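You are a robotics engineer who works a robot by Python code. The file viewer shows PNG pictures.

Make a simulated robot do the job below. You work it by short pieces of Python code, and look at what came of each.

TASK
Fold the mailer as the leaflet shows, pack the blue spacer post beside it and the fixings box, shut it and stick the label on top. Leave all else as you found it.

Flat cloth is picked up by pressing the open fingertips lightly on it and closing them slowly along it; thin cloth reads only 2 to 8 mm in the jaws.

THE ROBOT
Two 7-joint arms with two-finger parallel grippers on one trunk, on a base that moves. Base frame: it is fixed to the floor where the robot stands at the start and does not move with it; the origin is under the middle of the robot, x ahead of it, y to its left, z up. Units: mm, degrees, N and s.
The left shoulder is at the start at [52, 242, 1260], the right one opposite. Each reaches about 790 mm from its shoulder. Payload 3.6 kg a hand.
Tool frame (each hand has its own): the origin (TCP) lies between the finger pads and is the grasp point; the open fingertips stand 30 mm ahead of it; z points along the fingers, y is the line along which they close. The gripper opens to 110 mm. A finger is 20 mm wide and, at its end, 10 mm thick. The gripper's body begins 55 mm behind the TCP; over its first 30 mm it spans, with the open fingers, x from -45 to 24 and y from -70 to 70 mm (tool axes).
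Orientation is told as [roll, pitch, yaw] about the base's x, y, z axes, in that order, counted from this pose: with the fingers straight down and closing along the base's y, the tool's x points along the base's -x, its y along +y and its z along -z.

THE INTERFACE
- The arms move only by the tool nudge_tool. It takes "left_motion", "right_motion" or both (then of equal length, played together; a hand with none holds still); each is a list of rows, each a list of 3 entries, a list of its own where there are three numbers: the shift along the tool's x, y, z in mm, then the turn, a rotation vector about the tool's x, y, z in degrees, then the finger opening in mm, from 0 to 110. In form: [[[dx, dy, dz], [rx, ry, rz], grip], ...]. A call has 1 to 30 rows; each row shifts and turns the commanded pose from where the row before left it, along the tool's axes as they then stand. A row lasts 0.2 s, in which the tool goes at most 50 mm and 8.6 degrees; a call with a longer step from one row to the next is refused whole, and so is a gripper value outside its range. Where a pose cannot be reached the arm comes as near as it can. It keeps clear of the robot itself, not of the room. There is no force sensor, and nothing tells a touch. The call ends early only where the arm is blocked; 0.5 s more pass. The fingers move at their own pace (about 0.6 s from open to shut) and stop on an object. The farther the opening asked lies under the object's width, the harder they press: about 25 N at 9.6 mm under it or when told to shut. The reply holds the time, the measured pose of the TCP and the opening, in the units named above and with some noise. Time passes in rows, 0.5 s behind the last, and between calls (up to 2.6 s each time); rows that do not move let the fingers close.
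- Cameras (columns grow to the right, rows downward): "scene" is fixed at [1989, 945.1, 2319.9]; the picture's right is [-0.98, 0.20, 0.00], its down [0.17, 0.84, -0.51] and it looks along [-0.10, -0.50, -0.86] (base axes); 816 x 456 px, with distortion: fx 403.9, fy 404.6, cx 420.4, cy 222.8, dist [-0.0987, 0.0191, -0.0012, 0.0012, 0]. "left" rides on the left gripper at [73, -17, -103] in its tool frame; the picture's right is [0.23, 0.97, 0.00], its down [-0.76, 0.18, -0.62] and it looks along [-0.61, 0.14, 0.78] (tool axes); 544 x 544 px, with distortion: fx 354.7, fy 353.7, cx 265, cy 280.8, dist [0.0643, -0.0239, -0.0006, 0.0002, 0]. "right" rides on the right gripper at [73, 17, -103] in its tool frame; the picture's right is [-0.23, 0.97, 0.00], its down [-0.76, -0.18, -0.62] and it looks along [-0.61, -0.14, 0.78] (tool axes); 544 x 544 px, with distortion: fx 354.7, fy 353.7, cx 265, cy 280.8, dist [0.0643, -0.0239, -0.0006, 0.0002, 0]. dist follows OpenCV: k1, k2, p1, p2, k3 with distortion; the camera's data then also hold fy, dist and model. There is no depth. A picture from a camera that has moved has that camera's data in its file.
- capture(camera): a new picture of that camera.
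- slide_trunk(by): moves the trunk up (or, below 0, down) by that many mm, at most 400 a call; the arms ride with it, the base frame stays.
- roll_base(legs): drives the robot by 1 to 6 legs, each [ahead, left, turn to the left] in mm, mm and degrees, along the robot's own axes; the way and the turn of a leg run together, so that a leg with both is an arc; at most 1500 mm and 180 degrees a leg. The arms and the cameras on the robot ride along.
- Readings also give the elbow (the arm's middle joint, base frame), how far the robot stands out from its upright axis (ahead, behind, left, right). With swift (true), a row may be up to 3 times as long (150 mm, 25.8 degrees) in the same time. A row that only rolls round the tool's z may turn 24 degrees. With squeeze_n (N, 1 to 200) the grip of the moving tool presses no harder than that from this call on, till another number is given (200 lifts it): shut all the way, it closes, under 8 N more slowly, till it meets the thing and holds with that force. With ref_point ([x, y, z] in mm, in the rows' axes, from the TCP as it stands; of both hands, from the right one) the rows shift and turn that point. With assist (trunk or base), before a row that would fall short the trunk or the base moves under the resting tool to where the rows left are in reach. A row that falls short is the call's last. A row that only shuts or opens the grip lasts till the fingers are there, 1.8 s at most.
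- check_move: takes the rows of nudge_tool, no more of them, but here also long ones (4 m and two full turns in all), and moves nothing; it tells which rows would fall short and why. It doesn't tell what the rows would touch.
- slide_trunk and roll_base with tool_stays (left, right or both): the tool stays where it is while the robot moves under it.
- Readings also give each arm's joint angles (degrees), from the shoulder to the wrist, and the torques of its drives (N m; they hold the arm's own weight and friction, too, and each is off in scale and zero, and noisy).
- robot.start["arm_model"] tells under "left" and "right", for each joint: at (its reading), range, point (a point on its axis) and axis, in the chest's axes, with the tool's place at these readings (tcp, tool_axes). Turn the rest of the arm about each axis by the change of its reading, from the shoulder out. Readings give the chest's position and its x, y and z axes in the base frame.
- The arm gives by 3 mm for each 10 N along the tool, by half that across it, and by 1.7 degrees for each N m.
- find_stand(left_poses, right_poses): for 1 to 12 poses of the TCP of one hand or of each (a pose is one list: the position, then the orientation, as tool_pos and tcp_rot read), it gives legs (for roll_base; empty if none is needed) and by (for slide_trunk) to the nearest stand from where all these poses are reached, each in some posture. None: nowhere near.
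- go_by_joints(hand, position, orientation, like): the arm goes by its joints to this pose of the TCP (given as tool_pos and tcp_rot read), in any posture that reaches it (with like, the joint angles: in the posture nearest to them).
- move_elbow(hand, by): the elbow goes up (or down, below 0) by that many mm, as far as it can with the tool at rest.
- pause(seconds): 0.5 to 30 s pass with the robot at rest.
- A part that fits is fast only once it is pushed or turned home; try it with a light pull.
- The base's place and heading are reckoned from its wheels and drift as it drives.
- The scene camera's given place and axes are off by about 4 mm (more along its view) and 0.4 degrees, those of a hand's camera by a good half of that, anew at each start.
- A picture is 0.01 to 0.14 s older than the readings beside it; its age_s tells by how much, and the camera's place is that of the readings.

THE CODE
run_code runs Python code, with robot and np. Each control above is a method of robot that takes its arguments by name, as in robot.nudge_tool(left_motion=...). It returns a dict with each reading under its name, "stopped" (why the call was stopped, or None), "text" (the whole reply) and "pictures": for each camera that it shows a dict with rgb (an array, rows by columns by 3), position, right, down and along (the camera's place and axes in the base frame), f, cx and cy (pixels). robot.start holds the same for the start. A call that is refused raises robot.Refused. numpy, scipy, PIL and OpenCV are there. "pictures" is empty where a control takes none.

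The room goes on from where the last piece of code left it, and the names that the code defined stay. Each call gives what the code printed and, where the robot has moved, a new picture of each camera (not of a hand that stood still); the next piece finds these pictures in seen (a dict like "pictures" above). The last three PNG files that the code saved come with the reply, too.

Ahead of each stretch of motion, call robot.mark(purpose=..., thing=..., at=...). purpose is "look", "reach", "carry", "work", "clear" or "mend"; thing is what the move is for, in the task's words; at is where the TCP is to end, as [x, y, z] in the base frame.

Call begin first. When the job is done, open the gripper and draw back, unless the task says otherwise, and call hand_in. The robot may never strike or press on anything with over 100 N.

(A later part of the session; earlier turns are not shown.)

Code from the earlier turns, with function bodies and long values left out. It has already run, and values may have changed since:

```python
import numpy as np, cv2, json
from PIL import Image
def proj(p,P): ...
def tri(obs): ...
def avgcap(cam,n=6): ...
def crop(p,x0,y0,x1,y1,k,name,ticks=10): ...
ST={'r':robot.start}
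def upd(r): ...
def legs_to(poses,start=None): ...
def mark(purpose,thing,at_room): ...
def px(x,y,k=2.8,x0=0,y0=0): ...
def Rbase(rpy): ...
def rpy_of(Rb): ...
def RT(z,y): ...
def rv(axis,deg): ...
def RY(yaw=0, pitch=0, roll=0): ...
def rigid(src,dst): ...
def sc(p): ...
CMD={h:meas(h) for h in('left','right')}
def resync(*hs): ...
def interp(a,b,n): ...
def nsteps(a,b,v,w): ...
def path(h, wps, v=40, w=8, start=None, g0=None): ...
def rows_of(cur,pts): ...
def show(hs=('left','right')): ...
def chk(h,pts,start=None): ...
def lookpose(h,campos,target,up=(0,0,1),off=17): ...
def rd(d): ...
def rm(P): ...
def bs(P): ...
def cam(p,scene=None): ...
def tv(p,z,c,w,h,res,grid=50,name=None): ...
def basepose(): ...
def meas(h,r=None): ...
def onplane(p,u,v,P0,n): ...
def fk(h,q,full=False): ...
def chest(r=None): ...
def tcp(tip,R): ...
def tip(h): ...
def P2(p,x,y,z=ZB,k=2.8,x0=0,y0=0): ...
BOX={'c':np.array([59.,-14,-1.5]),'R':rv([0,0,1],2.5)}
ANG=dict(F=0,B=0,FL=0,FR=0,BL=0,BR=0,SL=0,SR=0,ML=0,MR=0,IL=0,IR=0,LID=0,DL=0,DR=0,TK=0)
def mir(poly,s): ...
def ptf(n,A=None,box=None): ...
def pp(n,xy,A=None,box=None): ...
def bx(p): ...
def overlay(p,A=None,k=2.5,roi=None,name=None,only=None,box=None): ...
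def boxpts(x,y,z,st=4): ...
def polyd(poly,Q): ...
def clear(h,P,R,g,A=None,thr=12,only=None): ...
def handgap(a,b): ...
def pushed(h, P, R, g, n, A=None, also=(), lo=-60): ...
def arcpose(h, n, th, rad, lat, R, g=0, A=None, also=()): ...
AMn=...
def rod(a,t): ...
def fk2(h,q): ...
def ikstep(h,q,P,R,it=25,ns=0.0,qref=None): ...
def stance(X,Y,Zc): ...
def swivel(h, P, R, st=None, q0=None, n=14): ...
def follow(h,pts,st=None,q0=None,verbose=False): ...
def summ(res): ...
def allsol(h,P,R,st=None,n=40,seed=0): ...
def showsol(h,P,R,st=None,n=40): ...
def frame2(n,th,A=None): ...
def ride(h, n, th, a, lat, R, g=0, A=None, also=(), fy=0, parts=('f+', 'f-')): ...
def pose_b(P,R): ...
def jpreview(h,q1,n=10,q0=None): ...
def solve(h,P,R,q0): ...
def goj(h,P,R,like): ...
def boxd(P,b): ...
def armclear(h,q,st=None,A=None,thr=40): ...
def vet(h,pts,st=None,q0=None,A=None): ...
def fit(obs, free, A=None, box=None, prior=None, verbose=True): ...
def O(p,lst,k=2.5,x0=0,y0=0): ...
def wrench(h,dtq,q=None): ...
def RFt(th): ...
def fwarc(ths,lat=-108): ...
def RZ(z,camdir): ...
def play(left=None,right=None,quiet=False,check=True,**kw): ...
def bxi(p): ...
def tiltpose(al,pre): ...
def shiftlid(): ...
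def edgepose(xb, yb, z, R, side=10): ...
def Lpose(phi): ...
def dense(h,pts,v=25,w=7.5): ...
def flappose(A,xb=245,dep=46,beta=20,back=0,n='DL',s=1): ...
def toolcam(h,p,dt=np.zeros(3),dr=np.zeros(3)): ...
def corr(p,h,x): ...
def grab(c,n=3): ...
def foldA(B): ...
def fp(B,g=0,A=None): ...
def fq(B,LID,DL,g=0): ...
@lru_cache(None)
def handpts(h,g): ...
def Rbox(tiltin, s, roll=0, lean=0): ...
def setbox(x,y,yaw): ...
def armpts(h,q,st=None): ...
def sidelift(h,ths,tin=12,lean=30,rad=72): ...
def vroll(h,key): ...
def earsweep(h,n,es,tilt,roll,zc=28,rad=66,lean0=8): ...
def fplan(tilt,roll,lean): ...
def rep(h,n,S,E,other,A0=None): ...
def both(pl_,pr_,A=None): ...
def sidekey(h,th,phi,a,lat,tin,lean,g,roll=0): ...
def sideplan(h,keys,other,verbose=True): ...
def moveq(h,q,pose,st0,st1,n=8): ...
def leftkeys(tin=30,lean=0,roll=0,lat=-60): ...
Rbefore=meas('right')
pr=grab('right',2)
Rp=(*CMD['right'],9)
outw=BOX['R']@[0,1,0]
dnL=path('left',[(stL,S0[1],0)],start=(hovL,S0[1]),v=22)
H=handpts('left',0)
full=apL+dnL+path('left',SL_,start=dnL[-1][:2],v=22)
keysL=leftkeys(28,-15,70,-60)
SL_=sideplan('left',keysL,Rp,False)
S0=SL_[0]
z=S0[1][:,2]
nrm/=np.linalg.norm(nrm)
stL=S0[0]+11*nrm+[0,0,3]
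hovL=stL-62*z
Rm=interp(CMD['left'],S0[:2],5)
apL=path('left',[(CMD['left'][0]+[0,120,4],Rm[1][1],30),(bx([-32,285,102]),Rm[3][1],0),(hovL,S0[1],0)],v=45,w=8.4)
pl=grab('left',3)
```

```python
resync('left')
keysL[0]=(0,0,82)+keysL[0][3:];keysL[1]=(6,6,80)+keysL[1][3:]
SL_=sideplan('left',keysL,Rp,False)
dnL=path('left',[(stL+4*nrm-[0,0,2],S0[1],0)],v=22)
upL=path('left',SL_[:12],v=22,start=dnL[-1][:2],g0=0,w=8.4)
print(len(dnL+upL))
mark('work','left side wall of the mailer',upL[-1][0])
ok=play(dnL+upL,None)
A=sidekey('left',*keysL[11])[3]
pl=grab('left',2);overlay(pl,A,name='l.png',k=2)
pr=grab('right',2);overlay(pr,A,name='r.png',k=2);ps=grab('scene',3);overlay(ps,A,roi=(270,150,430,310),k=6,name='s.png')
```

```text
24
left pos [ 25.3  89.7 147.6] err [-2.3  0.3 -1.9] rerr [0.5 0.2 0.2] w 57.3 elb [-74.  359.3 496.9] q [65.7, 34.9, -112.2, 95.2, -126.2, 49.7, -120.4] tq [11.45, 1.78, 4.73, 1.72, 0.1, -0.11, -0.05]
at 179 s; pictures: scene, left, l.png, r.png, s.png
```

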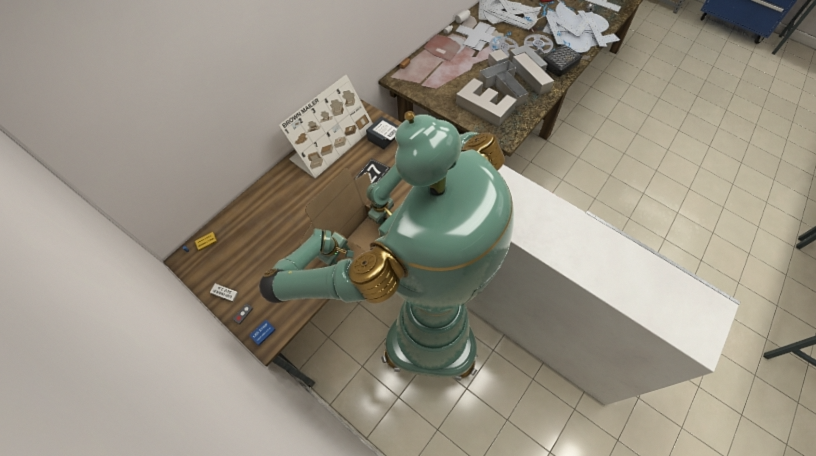

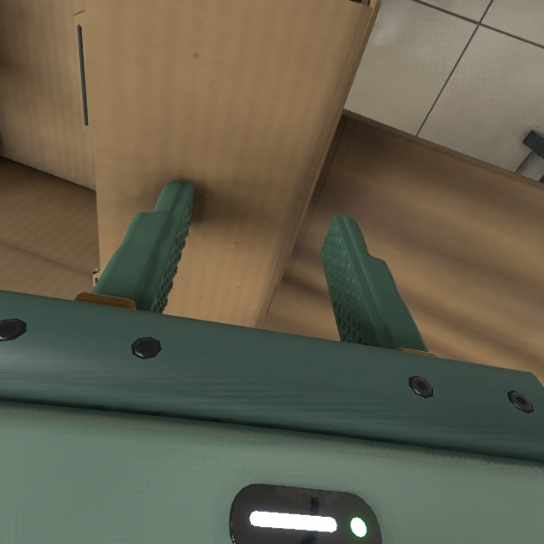

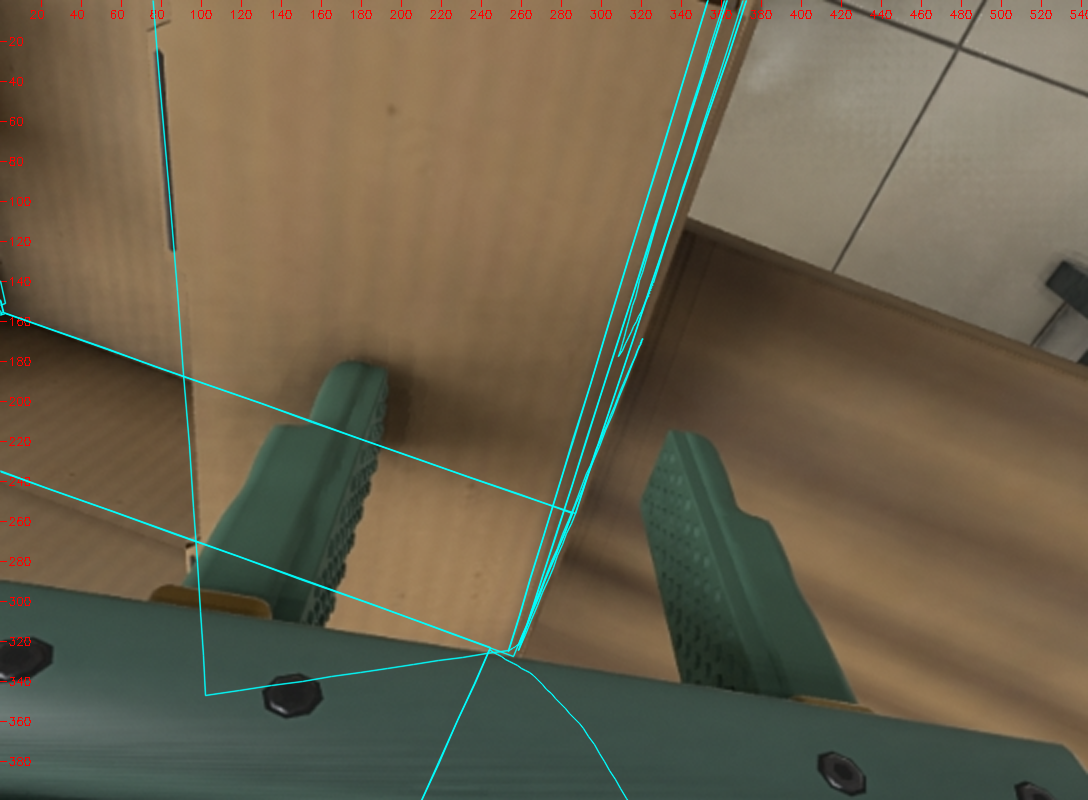

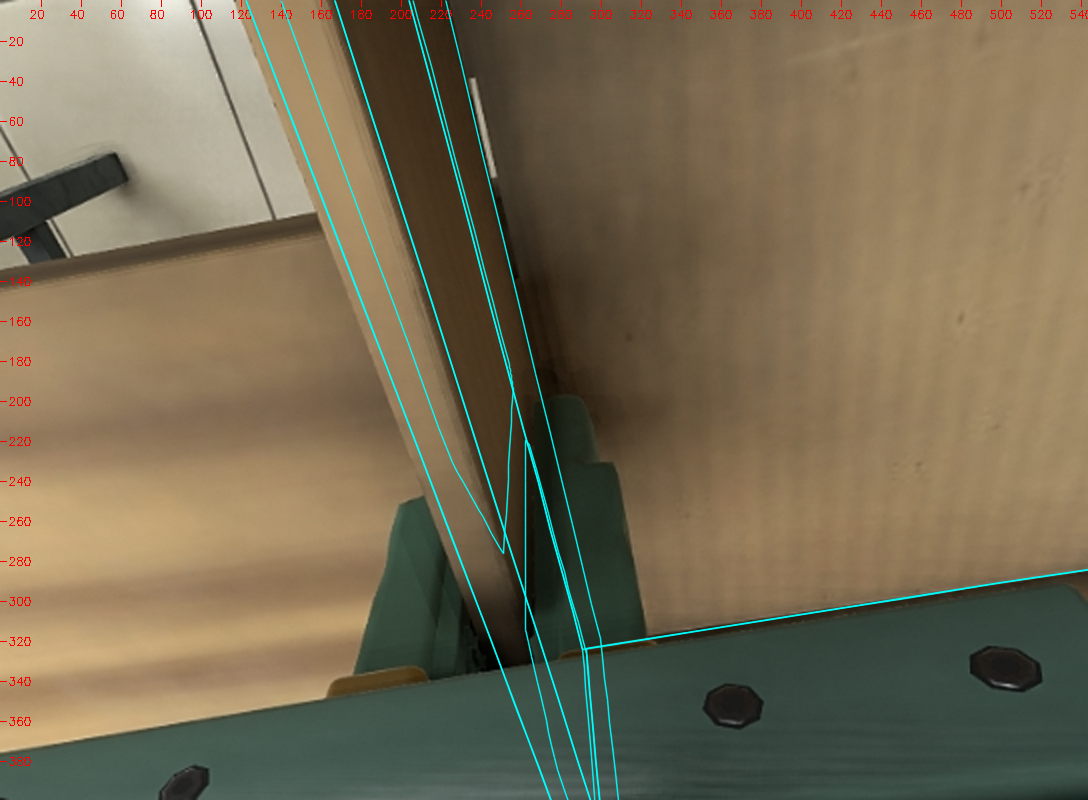

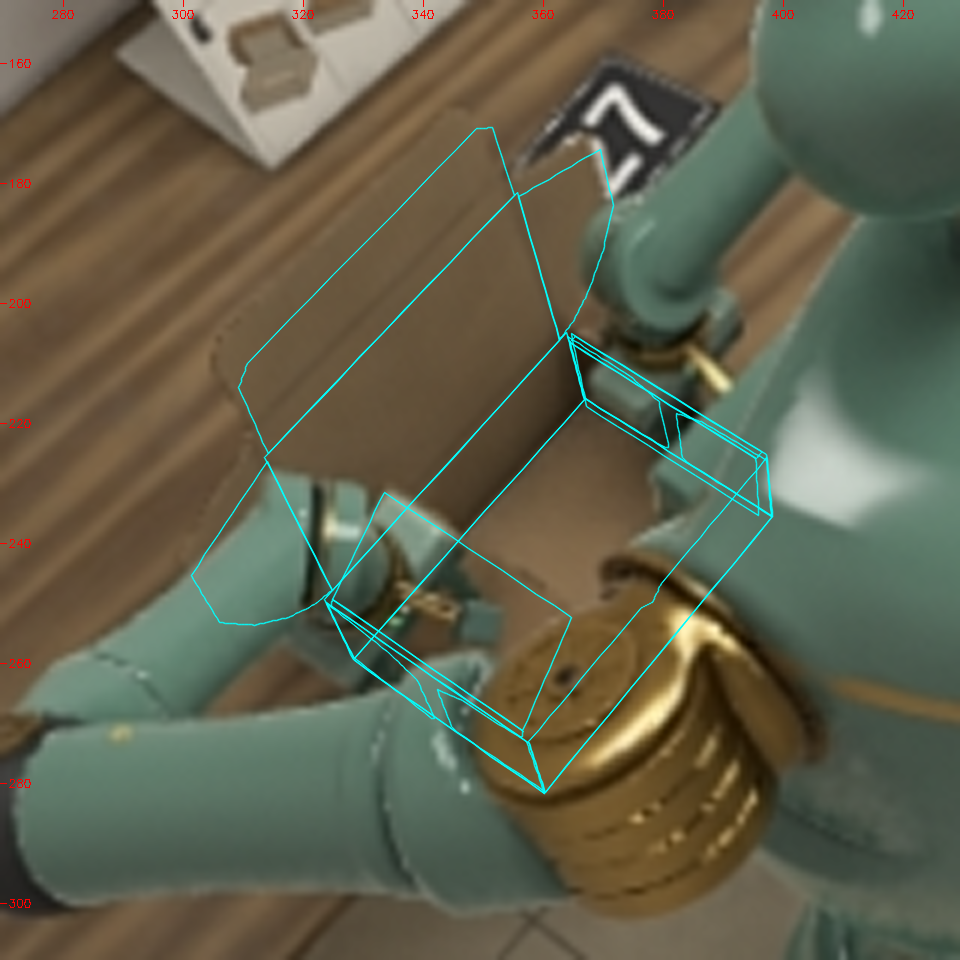

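```python
resync('left')
K2=[(90,70,54,0,15,0,67),(90,90,54,0,15,0,67),(90,105,54,0,14,0,61),(90,120,54,0,12,0,55),(90,131,54,0,10,0,50),(90,141,54,0,8,0,44),(90,149,54,0,6,0,38),(90,156,55,0,4,0,33),(90,162,55,0,3,0,28),(90,167,56,0,2,0,23),(90,172,56,0,1,0,18),(90,176,56,0,0,0,13),(90,180,56,0,0,0,9)]
S2=sideplan('left',K2,Rp,False)
under=[0,0,0,0,2,4,6,7,8,9,9,9,9]
S2=[(P+[0,0.7,0],R,max(0,g-u)) for (P,R,g),u in zip(S2,under)]
rl=path('left',S2,v=15)+[S2[-1]]*2
print(len(rl),[p[2] for p in rl])
ok=play(rl,None)
P,R=meas('left');g=ST['r']['left_width']
print('in',bxi(P+30*R[:,2]-g/2*R[:,1]),'out',bxi(P+30*R[:,2]+g/2*R[:,1]))
A=sidekey('left',*K2[-1])[3]
pl=grab('left',2);overlay(pl,A,name='l.png',k=2)
```

```text
17 [67, 67, 67, 67, 61, 55, 48, 40, 32, 26, 20, 14, 9, 4, 0, 0, 0]
left pos [30.  86.1 69.2] err [ 2.4 -2.8  8.2] rerr [-0.6 -0.2 -0.1] w 14.9 elb [-56.1 278.9 456. ] q [60.6, 19.4, -118.3, 75.2, -130.5, 56.0, -118.7] tq [6.72, 0.91, 0.08, -0.95, -0.06, 0.11, 0.13]
in [  2.4 118.1  41.3] out [  2.4 132.9  41.1]
at 183 s; pictures: scene, left, l.png
```

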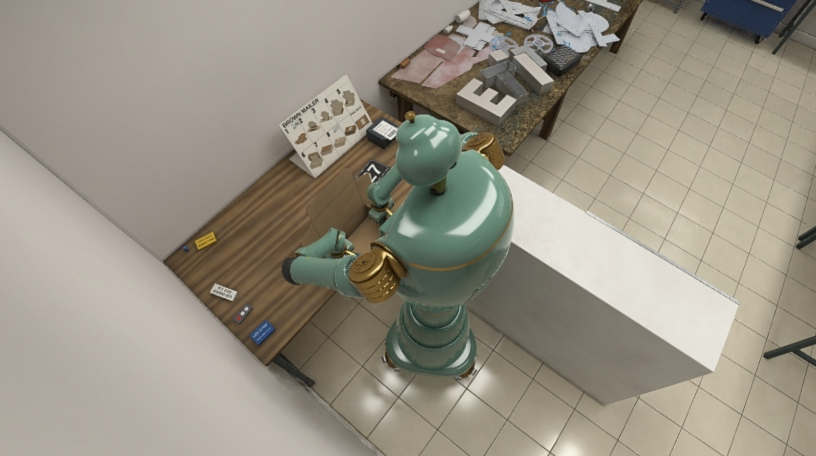

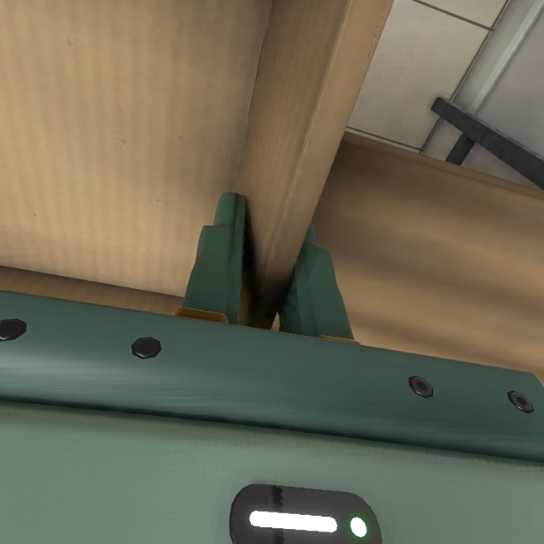

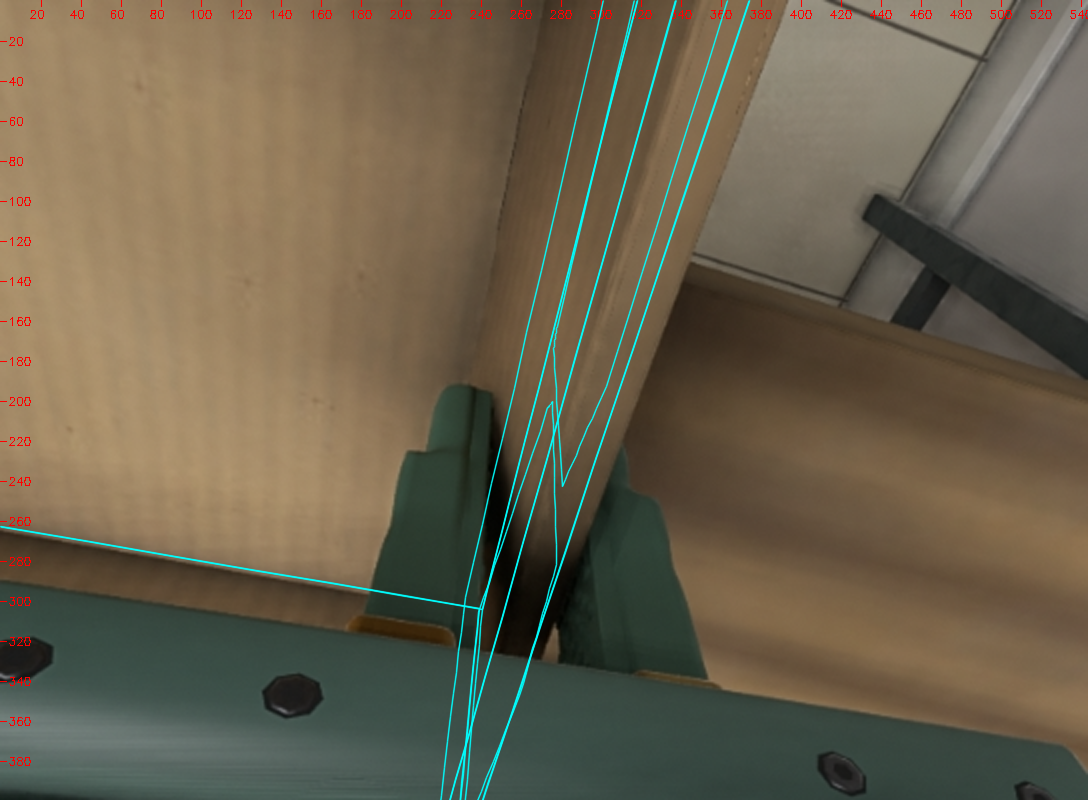

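```python
pl=grab('left',3);overlay(pl,A,name='l.png',k=2)
r=robot.capture(camera='left');print(r.keys());print(r['text'][:600])
```

```text
dict_keys(['stopped', 'text', 'taken', 'pictures'])
taken
at 183 s; pictures: l.png
```

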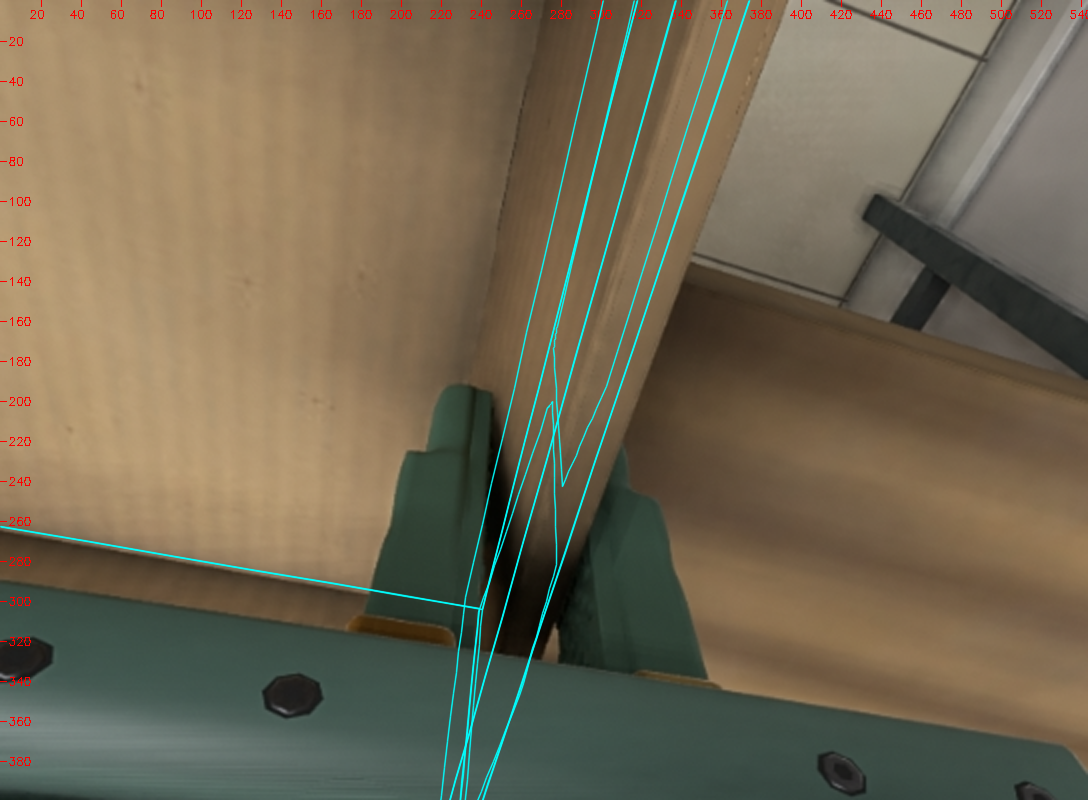

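```python
c=CMD['left']
ok=play([(c[0]+[0,0,4],c[1],0),(c[0]+[0,0,8],c[1],0),(c[0]+[0,0,8],c[1],0),(c[0]+[0,0,8],c[1],0)],None)
P,R=meas('left');g=ST['r']['left_width']
print('in',bxi(P+30*R[:,2]-g/2*R[:,1]),'out',bxi(P+30*R[:,2]+g/2*R[:,1]))
pl=grab('left',2);overlay(pl,A,name='l.png',k=2)
```

```text
left pos [29.9 91.7 69.3] err [2.3 2.9 0.3] rerr [-0.1 -0.1 -0.2] w 8.8 elb [-56.8 282.6 458.4] q [61.0, 19.7, -118.7, 75.7, -130.5, 56.4, -118.7] tq [14.75, -1.78, 5.5, 1.78, 0.2, -0.38, 0.0]
in [  2.5 127.   41.3] out [  2.5 135.8  41.3]
at 184 s; pictures: scene, left, l.png
```

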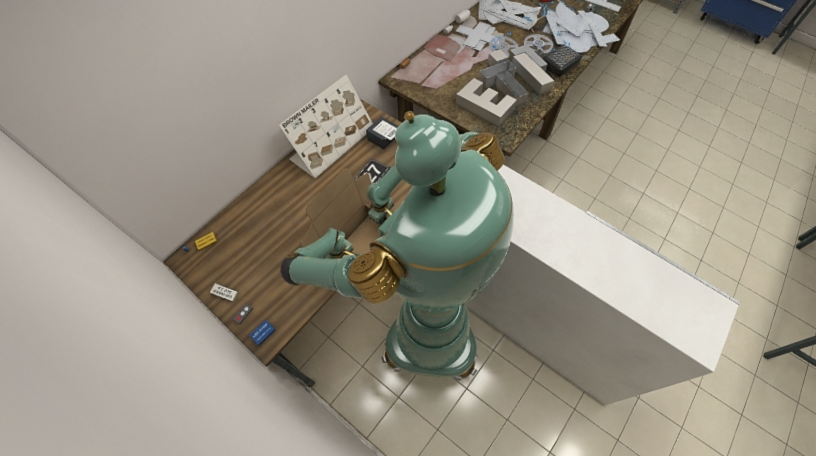

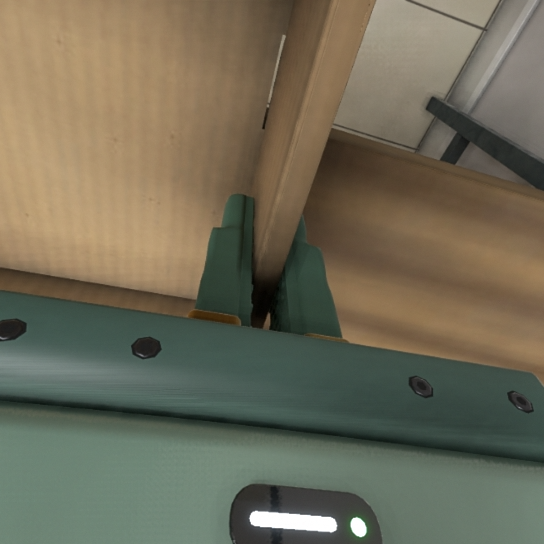

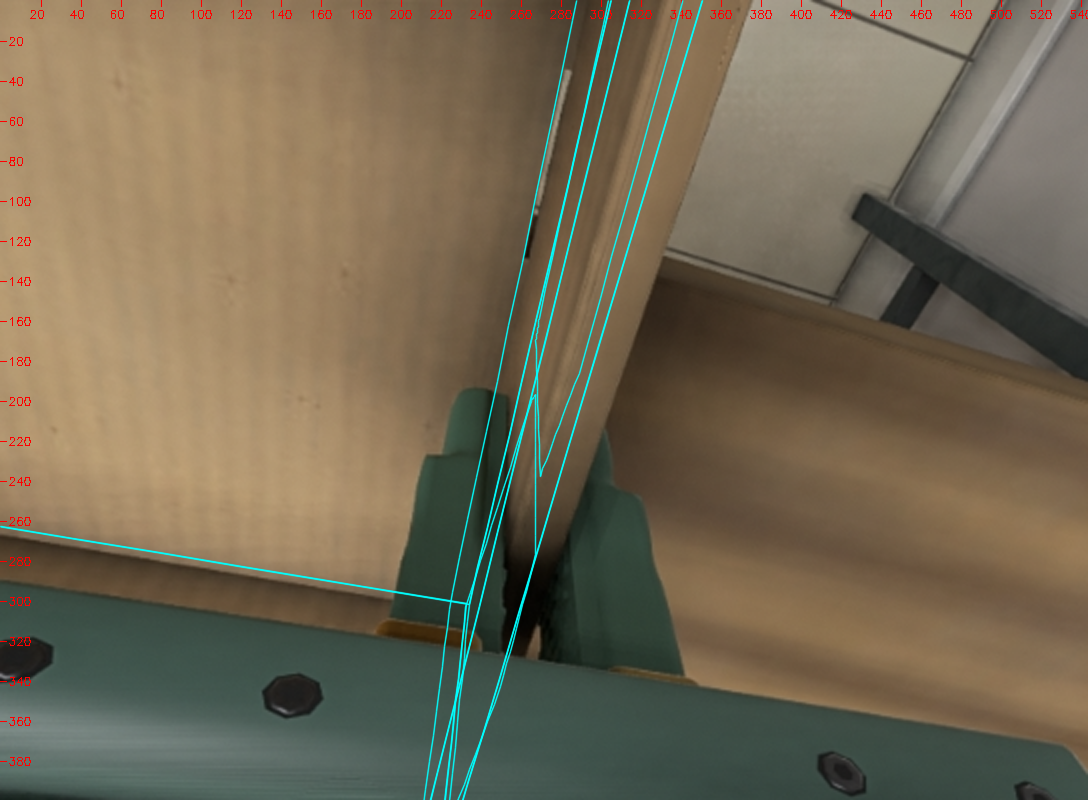

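```python
ANG.update(SL=90,ML=90,IL=90,BL=90,FL=90,F=89.5,B=88,LID=-3)
resync('left')
print({k:v for k,v in robot.start.items() if k in('stands out','chest position','trunk travel left (down, up)')})
print(ST['r']['stands out'],ST['r']['trunk travel left (down, up)'])
print(AMn['left'].keys(), AMn['left'].get('pt',None))
ps=grab('scene',8)
im=crop(ps,340,100,540,400,4,None,20)
bxp=basepose()
a=np.radians(np.arange(0,361,6))
for z_,r_,col in((0,150,(255,255,0)),(0,200,(255,0,255)),(-200,125,(0,255,255)),(-650,300,(255,128,0)),(250,200,(255,0,0))):
    P=np.c_[bxp[0]+r_*np.cos(a),bxp[1]+r_*np.sin(a),np.full(len(a),z_)]
    uv=((proj(ps,P)-[340,100]+.5)*4).astype(np.int32);cv2.polylines(im,[uv],False,col,1,cv2.LINE_AA)
Image.fromarray(im).save('s.png')
crop(ps,160,215,300,365,7,'s2.png',20)
```

```text
{'trunk travel left (down, up)': [-375.0, 388.0], 'stands out': [491.0, 321.0, 476.0, 494.0], 'chest position': [33.3, -0.6, 1262.3]}
[432.0, 304.0, 401.0, 390.0] [-521.0, 242.0]
dict_keys(['p', 'a', 'at', 'rg', 'tcp', 'Rt']) None
at 184 s; pictures: s.png, s2.png
```

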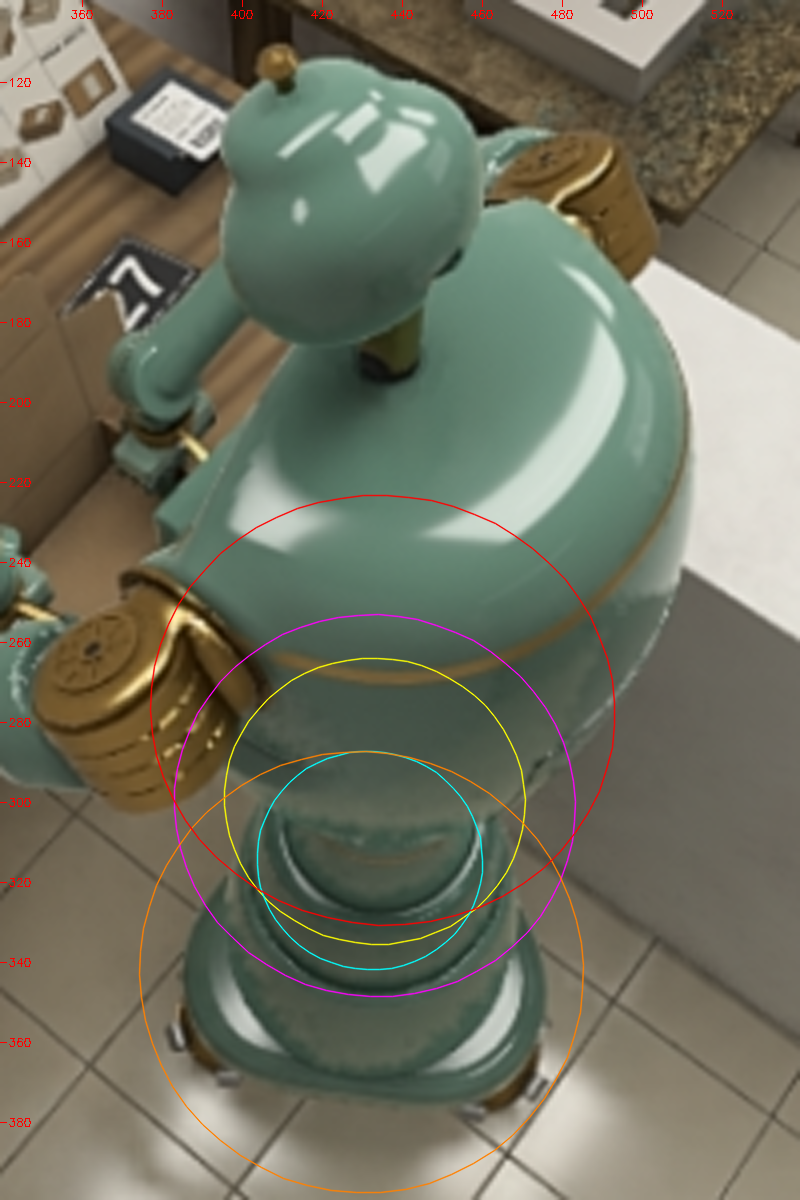

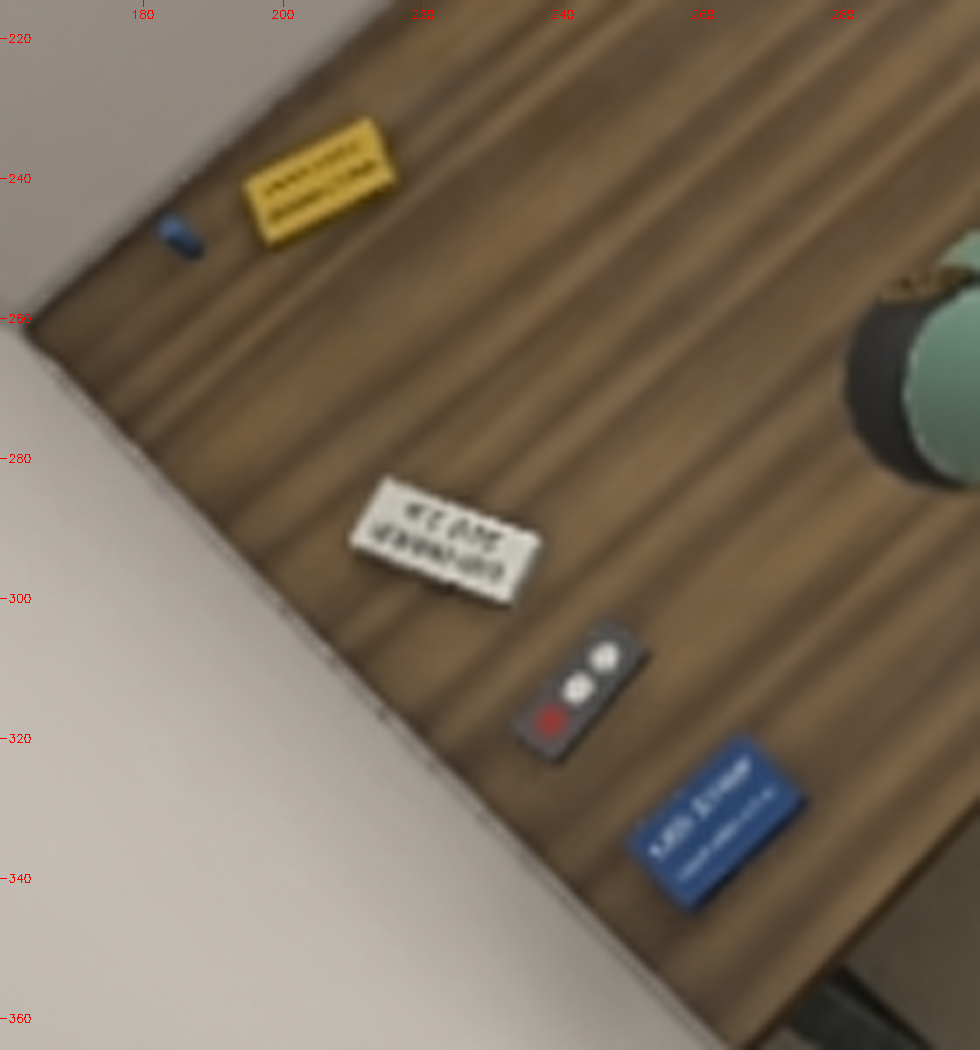

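```python
for z_ in(15,30):
    Y4=np.array([P2(ps,*uv,z_,7,160,215) for uv in((243,182),(371,117),(399,180),(270,246))]);print(Y4,Y4.mean(0),np.linalg.norm(Y4-np.roll(Y4,1,0),axis=1),np.degrees(np.arctan2(*(Y4[1]-Y4[0]+Y4[2]-Y4[3])[1::-1])))
foot=P2(ps,192,248,-3.5,7,160,215);print(foot,[P2(ps,171,226,z_,7,160,215) for z_ in(25,35,45)])
print('corner',P2(ps,25,328,-3.5,7,160,215),P2(ps,395,0,-3.5,7,160,215),P2(ps,735,1045,-3.5,7,160,215))
print('foot',[P2(ps,*uv,-760,7,160,215) for uv in((800,1000),(900,1040))])
def stance2(X,Y,hd,Zc):
    c,C=stance(0,0,Zc);Rz=rv([0,0,1],hd);return np.array([X,Y,0])+Rz@c,Rz@C
def tryik(h,P,R,st,q0):
    c,C=st;q,e,p=ikstep(h,np.array(q0,float),C.T@(np.array(P,float)-c),C.T@R,60,0.0);return q,e,c+C@p[3]
for hd,Yb in((0,200),(-25,170),(-40,150),(-55,150),(-40,100)):
  for zc in(480,400,330):
    st=stance2(-185,Yb,hd,zc);o=[]
    for P,yaw in(((635,458,22),10),((612,375,12),10)):
        best=None
        for pit in(35,45,55,65):
            q,e,el=tryik('left',P,RY(yaw,pit),st,[50,40,-90,40,-100,30,-80])
            if e<1: best=(pit,int(q[3]),el.round());break
        o.append(best)
    print(hd,Yb,zc,o)
```

```text
[[640.5 407.3  15. ]
 [612.1 325.4  15. ]
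 [560.5 342.2  15. ]
 [588.9 423.6  15. ]] [600.5 374.6  15. ] [54.1 86.6 54.2 86.2] -109.18959227453759
[[627.9 407.5  30. ]
 [599.8 326.4  30. ]
 [548.7 343.   30. ]
 [576.8 423.6  30. ]] [588.3 375.1  30. ] [53.6 85.8 53.7 85.4] -109.1895922745376
[643.4 456.9  -3.5] [array([643.5, 455.8,  25. ]), array([635. , 455.6,  35. ]), array([626.6, 455.4,  45. ])]
corner [683.6 560.1  -3.5] [686.7 259.   -3.5] [  2.9 559.7  -3.5]
foot [array([ 302.9,  566.2, -760. ]), array([ 216.3,  536.1, -760. ])]
0 200 480 [None, None]
0 200 400 [None, None]
0 200 330 [None, None]
-25 170 480 [None, None]
-25 170 400 [(35, 21, array([262., 428., 293.])), (35, 44, array([268., 434., 315.]))]
-25 170 330 [(35, 49, array([264., 491., 286.])), (35, 61, array([273., 473., 297.]))]
-40 150 480 [None, (35, 37, array([286., 385., 355.]))]
-40 150 400 [(35, 47, array([284., 448., 334.])), (35, 63, array([292., 439., 345.]))]
-40 150 330 [(35, 61, array([270., 483., 303.])), (35, 76, array([278., 473., 305.]))]
-55 150 480 [(45, 32, array([292., 384., 349.])), (35, 50, array([322., 359., 392.]))]
-55 150 400 [(35, 52, array([314., 403., 369.])), (35, 70, array([312., 406., 378.]))]
-55 150 330 [(35, 64, array([290., 436., 342.])), (35, 81, array([288., 438., 341.]))]
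-40 100 480 [None, (35, 31, array([277., 349., 347.]))]
-40 100 400 [(35, 36, array([279., 401., 321.])), (35, 59, array([282., 407., 345.]))]
-40 100 330 [(35, 54, array([266., 439., 301.])), (35, 72, array([265., 440., 306.]))]
at 184 s; pictures: none, as the robot has not moved
```

```python
qL=np.array(ST['r']['left_joint angles']);qR=np.array(ST['r']['right_joint angles']);st0=chest()
print(CMD,meas('right')[0])
for zc in(500,460,420):
    st1=stance(-338,-40,zc)
    for h,q in(('left',qL),('right',qR)):
        q1,e1=moveq(h,q,CMD[h],st0,st1)
        pts=path(h,[(CMD[h][0]+[115,0,12],None)])
        print(zc,h,q1.round(),vet(h,pts,st1,q1))
for hd,Xb,Yb in((-50,-200,130),(-60,-200,130),(-60,-200,160),(-70,-200,160)):
  for zc in(440,400):
    st=stance2(Xb,Yb,hd,zc);o=[]
    for P,yaw,pit in(((641,456,20),5,45),((600,375,14),-19,35),((285,-40,14),-90,35)):
        q=[50,40,-90,40,-100,30,-80]
        for i in range(12):
            c,C=st;q,e,p=ikstep('left',np.array(q,float),C.T@(np.array(P,float)-c),C.T@RY(yaw,pit),15,0.03)
        o.append((round(e),q.round(),(c+C@p[3]).round()))
    print(hd,Yb,zc);[print('    ',x) for x in o]
```

```text
{'left': (array([29.9, 91.7, 69.3]), array([[-1., -0.,  0.],
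       [-0.,  1., -0.],
       [-0., -0., -1.]])), 'right': (array([  41.5, -168.2,   55.5]), array([[-1. , -0.1, -0. ],
       [-0.1,  1. , -0. ],
       [ 0. , -0. , -1. ]]))} [  40.  -168.9   54.3]
500 left [  79.   30. -117.  105. -135.   72. -112.] maxerr 0.0 margin 31 (j3) elbY 295..325 elbZ 415..418 qend [  81.   22. -113.   79. -118.   71. -136.] {'LID': -33, 'TK': -33, 'DL': -33}
500 right [  74.   29. -113.  100.   85.  -74.   98.] maxerr 0.0 margin 36 (j3) elbY -399..-365 elbZ 393..394 qend [  76.   21. -107.   72.  100.  -74.   75.] {'LID': -30, 'TK': -27, 'DR': -34}
460 left [  85.   32. -116.  111. -134.   76. -112.] maxerr 0.0 margin 32 (j3) elbY 309..337 elbZ 399..403 qend [  87.   25. -112.   86. -118.   75. -134.] {'LID': -33, 'TK': -33, 'DL': -33}
460 right [  80.   31. -112.  107.   89.  -78.  102.] maxerr 0.0 margin 37 (j3) elbY -412..-381 elbZ 376..378 qend [  81.   24. -106.   80.  102.  -79.   80.] {'LID': -30, 'TK': -28, 'DR': -34}
420 left [  90.   34. -115.  117. -131.   80. -112.] maxerr 0.0 margin 33 (j3) elbY 321..346 elbZ 383..387 qend [  92.   27. -112.   92. -117.   79. -134.] {'LID': -33, 'TK': -33, 'DL': -33}
420 right [  86.   33. -111.  113.   94.  -82.  105.] maxerr 0.0 margin 38 (j3) elbY -422..-394 elbZ 360..361 qend [  87.   26. -106.   87.  106.  -83.   84.] {'LID': -30, 'TK': -28, 'DR': -34}
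-50 130 440
     (0, array([  44.,   69., -114.,   26., -134.,  -11.,  -69.]), array([287., 365., 324.]))
     (123, array([  -5.,   68.,   -8.,   49.,  -90.,   31., -172.]), array([245., 422., 312.]))
     (0, array([  71.,   61., -111.,  105., -150.,   24., -149.]), array([320., 290., 354.]))
-50 130 400
     (0, array([  57.,   81., -116.,   44., -134.,   -3.,  -83.]), array([291., 394., 340.]))
     (91, array([ -22.,   74.,    4.,   59.,  -90.,   30., -172.]), array([246., 442., 310.]))
     (0, array([  82.,   64., -118.,  112., -148.,   27., -149.]), array([329., 296., 344.]))
-60 130 440
     (0, array([   3.,   72.,  -70.,   23., -135.,  -17.,  -69.]), array([290., 342., 316.]))
     (0, array([  38.,   84., -117.,   48., -113.,  -27.,  -95.]), array([315., 338., 382.]))
     (0, array([  41.,   75.,  -83.,  111., -156.,   26., -149.]), array([326., 290., 352.]))
-60 130 400
     (0, array([  39.,   84., -125.,   42.,  -85.,  -20.,  -98.]), array([315., 337., 343.]))
     (0, array([  40.,   93., -111.,   58., -125.,  -22.,  -92.]), array([311., 355., 384.]))
     (0, array([  63.,   80., -102.,  119., -156.,   28., -146.]), array([335., 291., 348.]))
-60 160 440
     (0, array([  -8.,   76.,  -49.,   36., -135.,   -5.,  -85.]), array([294., 384., 340.]))
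     (0, array([  45.,   86., -117.,   54., -117.,  -19.,  -99.]), array([316., 368., 392.]))
     (0, array([  51.,   71.,  -91.,  108., -155.,   27., -148.]), array([331., 293., 346.]))
-60 160 400
     (206, array([ 116.,  101., -147.,   52., -144.,    1.,  -85.]), array([294., 408., 361.]))
     (0, array([  36.,   94., -101.,   63., -130.,  -15.,  -94.]), array([311., 384., 390.]))
     (0, array([  68.,   75., -104.,  116., -153.,   30., -146.]), array([341., 296., 340.]))
-70 160 440
     (340, array([  30.,   70., -147.,   50., -164.,   40.,   64.]), array([326., 261., 315.]))
     (181, array([ 110.,  112., -147.,   53., -164.,  -19.,  -71.]), array([292., 377., 390.]))
     (0, array([ -13.,   76.,  -28.,  114., -157.,   27., -151.]), array([327., 294., 346.]))
-70 160 400
     (148, array([ 112.,  114., -147.,   45., -164.,   -7.,  -61.]), array([289., 378., 345.]))
     (67, array([  88.,  107., -147.,   59., -138.,  -20.,  -87.]), array([307., 360., 385.]))
     (26, array([  40.,   89.,  -84.,  121., -164.,   25., -128.]), array([349., 268., 369.]))
at 184 s; pictures: none, as the robot has not moved
```

```python
resync();Lb,Rb=meas('left'),meas('right')
mark('carry','folded mailer',Lb[0])
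r=upd(robot.slide_trunk(by=-190,tool_stays='both'))
show();print(chest()[0],r['stands out'])
resync()
ps=grab('scene',4);crop(ps,270,130,530,400,4,'s.png',20)
```

```text
left pos [29.5 91.6 70.2] err [-0.3 -0.1  0.9] rerr [ 0.2 -0.1 -0.2] w 8.8 elb [  0.2 349.4 385.7] q [90.4, 32.8, -117.0, 116.6, -132.3, 77.8, -109.8] tq [13.19, -1.17, 7.44, 1.74, 0.01, -0.85, 0.11]
right pos [  39.6 -169.    54.3] err [-0.4 -0.   0. ] rerr [ 0.1  0.  -0.1] w 8.8 elb [  -6.7 -429.2  359.8] q [83.9, 33.2, -111.3, 112.3, 91.0, -81.5, 106.1] tq [9.97, -2.69, 4.88, 2.69, 0.34, 0.66, -0.27]
[-295.1  -39.8  434.2] [433.0, 304.0, 460.0, 459.0]
at 187 s; pictures: scene, s.png
```

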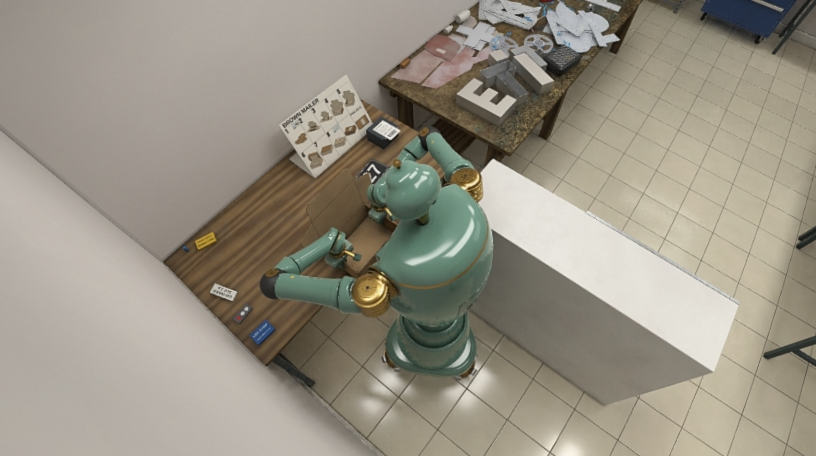

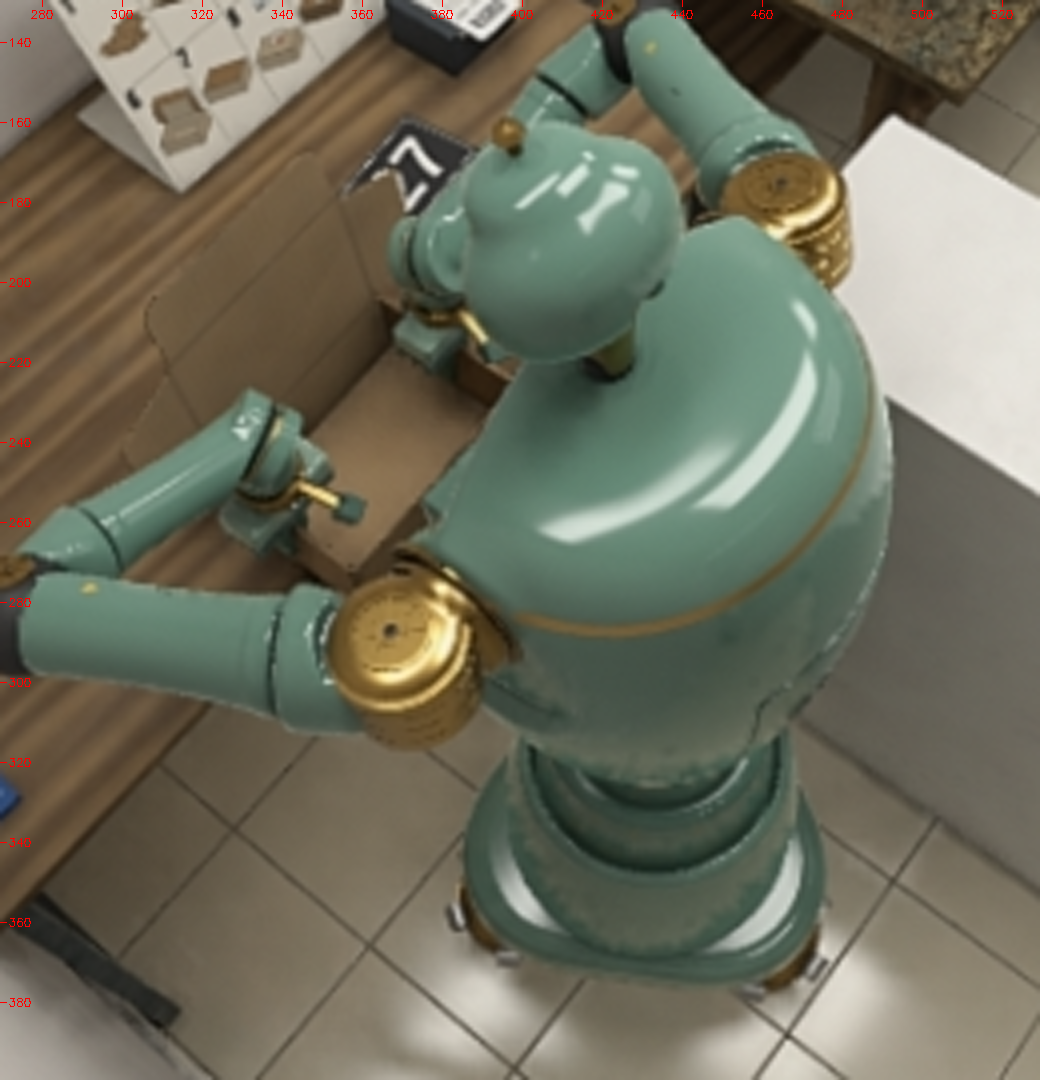

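```python
def rigidrows(d,yaw,n,cen,start=None):
    out={}
    for h in('left','right'):
        P,R=(start or CMD)[h];out[h]=[]
        for t in np.arange(1,n+1)/n:
            Rz=rv([0,0,1],yaw*t);out[h].append((cen+Rz@(P-cen)+np.array(d)*t,Rz@R,0))
    return out
cen=(CMD['left'][0]+CMD['right'][0])/2;print(cen)
mark('carry','folded mailer',[285,92,70])
a=rigidrows([6,0,12],0,1,cen);s_={h:a[h][-1][:2] for h in a};cen1=cen+[6,0,12]
b=rigidrows([60,0,3],-2.6,3,cen1,s_)
ok=play(a['left']+b['left'],a['right']+b['right'])
if ok:
    b0=basepose()
    r=upd(robot.roll_base(legs=legs_to([(-205,-40,0)])));print(basepose())
    show();resync()
    ps=grab('scene',3);crop(ps,250,110,510,380,4,'s.png',20)
```

```text
[ 34.6 -38.7  62.2]
left pos [100.5  91.7  83.2] err [-1. -0. -2.] rerr [0.2 0.2 0.2] w 8.8 elb [  7.3 335.3 401.9] q [93.2, 29.9, -114.7, 102.4, -121.3, 76.9, -126.0] tq [15.95, -1.03, 8.16, 0.87, 0.02, -0.49, 0.25]
right pos [  99.9 -168.5   67.5] err [ 0.2  0.6 -1.8] rerr [ 0.3  0.2 -0. ] w 8.8 elb [  -2.4 -419.2  367.8] q [85.7, 30.8, -107.9, 100.7, 98.7, -81.6, 97.4] tq [13.75, -2.07, 7.41, 1.86, 0.12, 0.32, -0.09]
(np.float64(-196.42514256686457), np.float64(-38.09533850587832), np.float64(0.07000000000000028))
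left pos [241.7  91.5  83.9] err [140.2  -0.2  -1.3] rerr [0.2 0.4 0.3] w 8.8 elb [149.4 332.5 399.9] q [93.2, 29.8, -114.7, 102.5, -121.4, 76.9, -125.8] tq [15.93, -0.87, 8.2, 0.71, 0.11, -0.58, 0.13]
right pos [ 242.1 -169.3   67.2] err [142.4  -0.3  -2.1] rerr [0.1 0.2 0.2] w 8.8 elb [ 141.1 -419.5  367.8] q [85.7, 30.8, -107.9, 100.7, 98.6, -81.6, 97.4] tq [13.44, -1.85, 6.63, 2.28, 0.22, 0.27, -0.09]
at 191 s; pictures: scene, right, left, s.png
```

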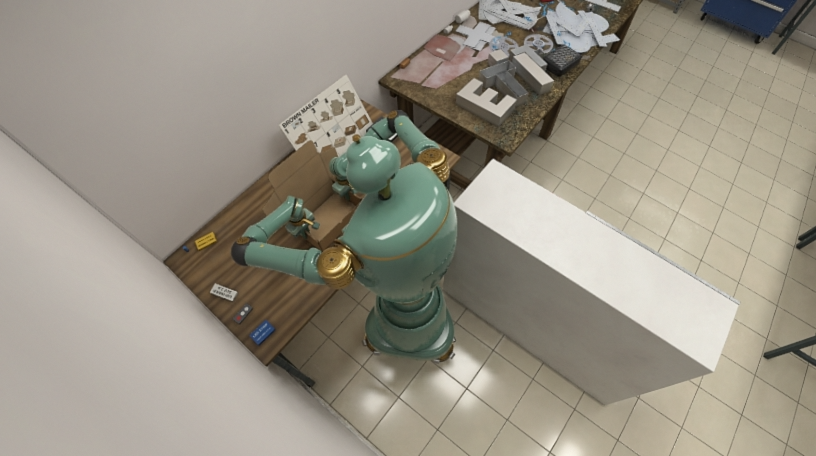

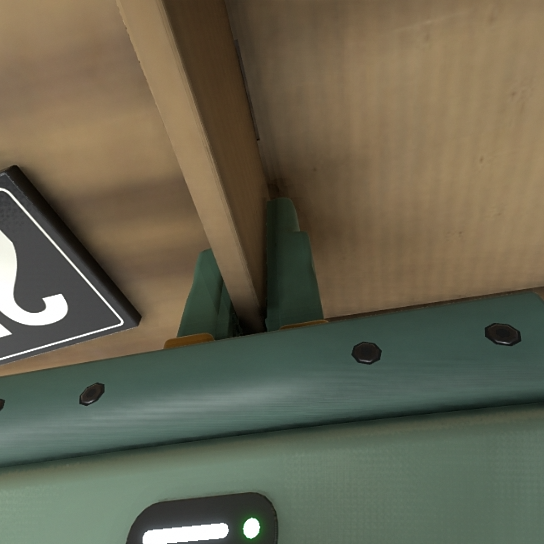

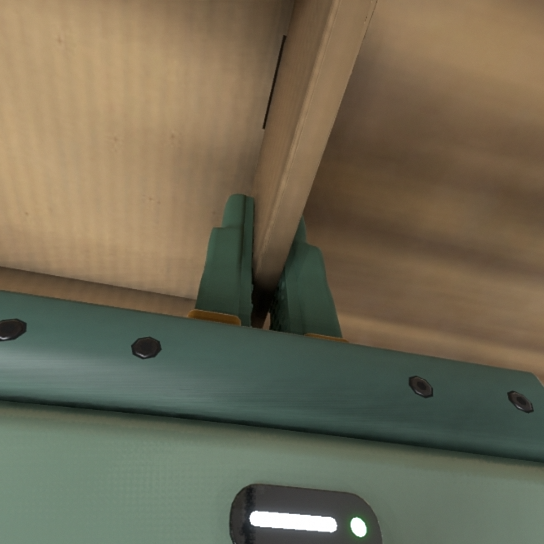

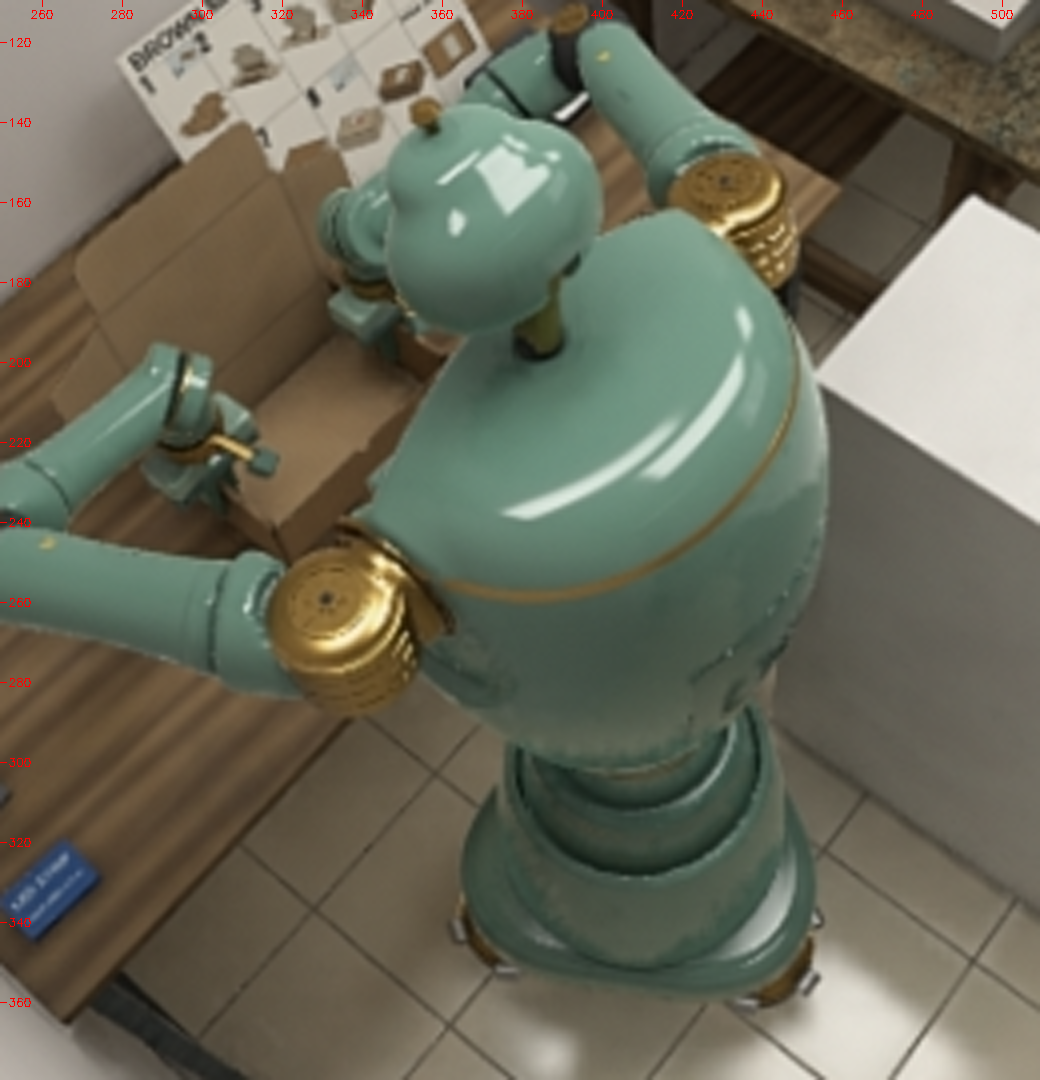

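```python
cen=(CMD['left'][0]+CMD['right'][0])/2
a=rigidrows([40,0,-5],0,2,cen);s_={h:a[h][-1][:2] for h in a}
b=rigidrows([0,0,-9.5],0,2,cen,s_)
ok=play(a['left']+b['left'],a['right']+b['right'])
mark('clear','folded mailer',CMD['left'][0]+[0,0,85])
ok=play([(CMD['left'][0],CMD['left'][1],34)],[(CMD['right'][0],CMD['right'][1],34)],quiet=True)
pl=grab('left',2);pr=grab('right',2)
Image.fromarray(np.hstack([crop(pl,140,0,420,340,2.5,None,20),crop(pr,100,0,380,340,2.5,None,20)])).save('lr.png')
```

```text
left pos [280.2  91.1  71.1] err [-1.5 -0.4  1.7] rerr [-0.2 -0.2 -0.1] w 8.8 elb [154.8 318.1 390.8] q [91.3, 26.5, -114.0, 91.3, -117.6, 75.2, -133.4] tq [16.8, -0.51, 8.09, 0.68, 0.13, -0.62, 0.21]
right pos [ 280.7 -168.1   54.6] err [-1.4  1.3  1.9] rerr [ 0.1 -0.2 -0.2] w 8.8 elb [ 146.5 -399.2  354.6] q [83.7, 27.3, -106.0, 89.4, 100.5, -80.6, 89.2] tq [13.25, -1.3, 5.82, 1.87, 0.34, 0.44, -0.05]
at 193 s; pictures: scene, right, left, lr.png
```

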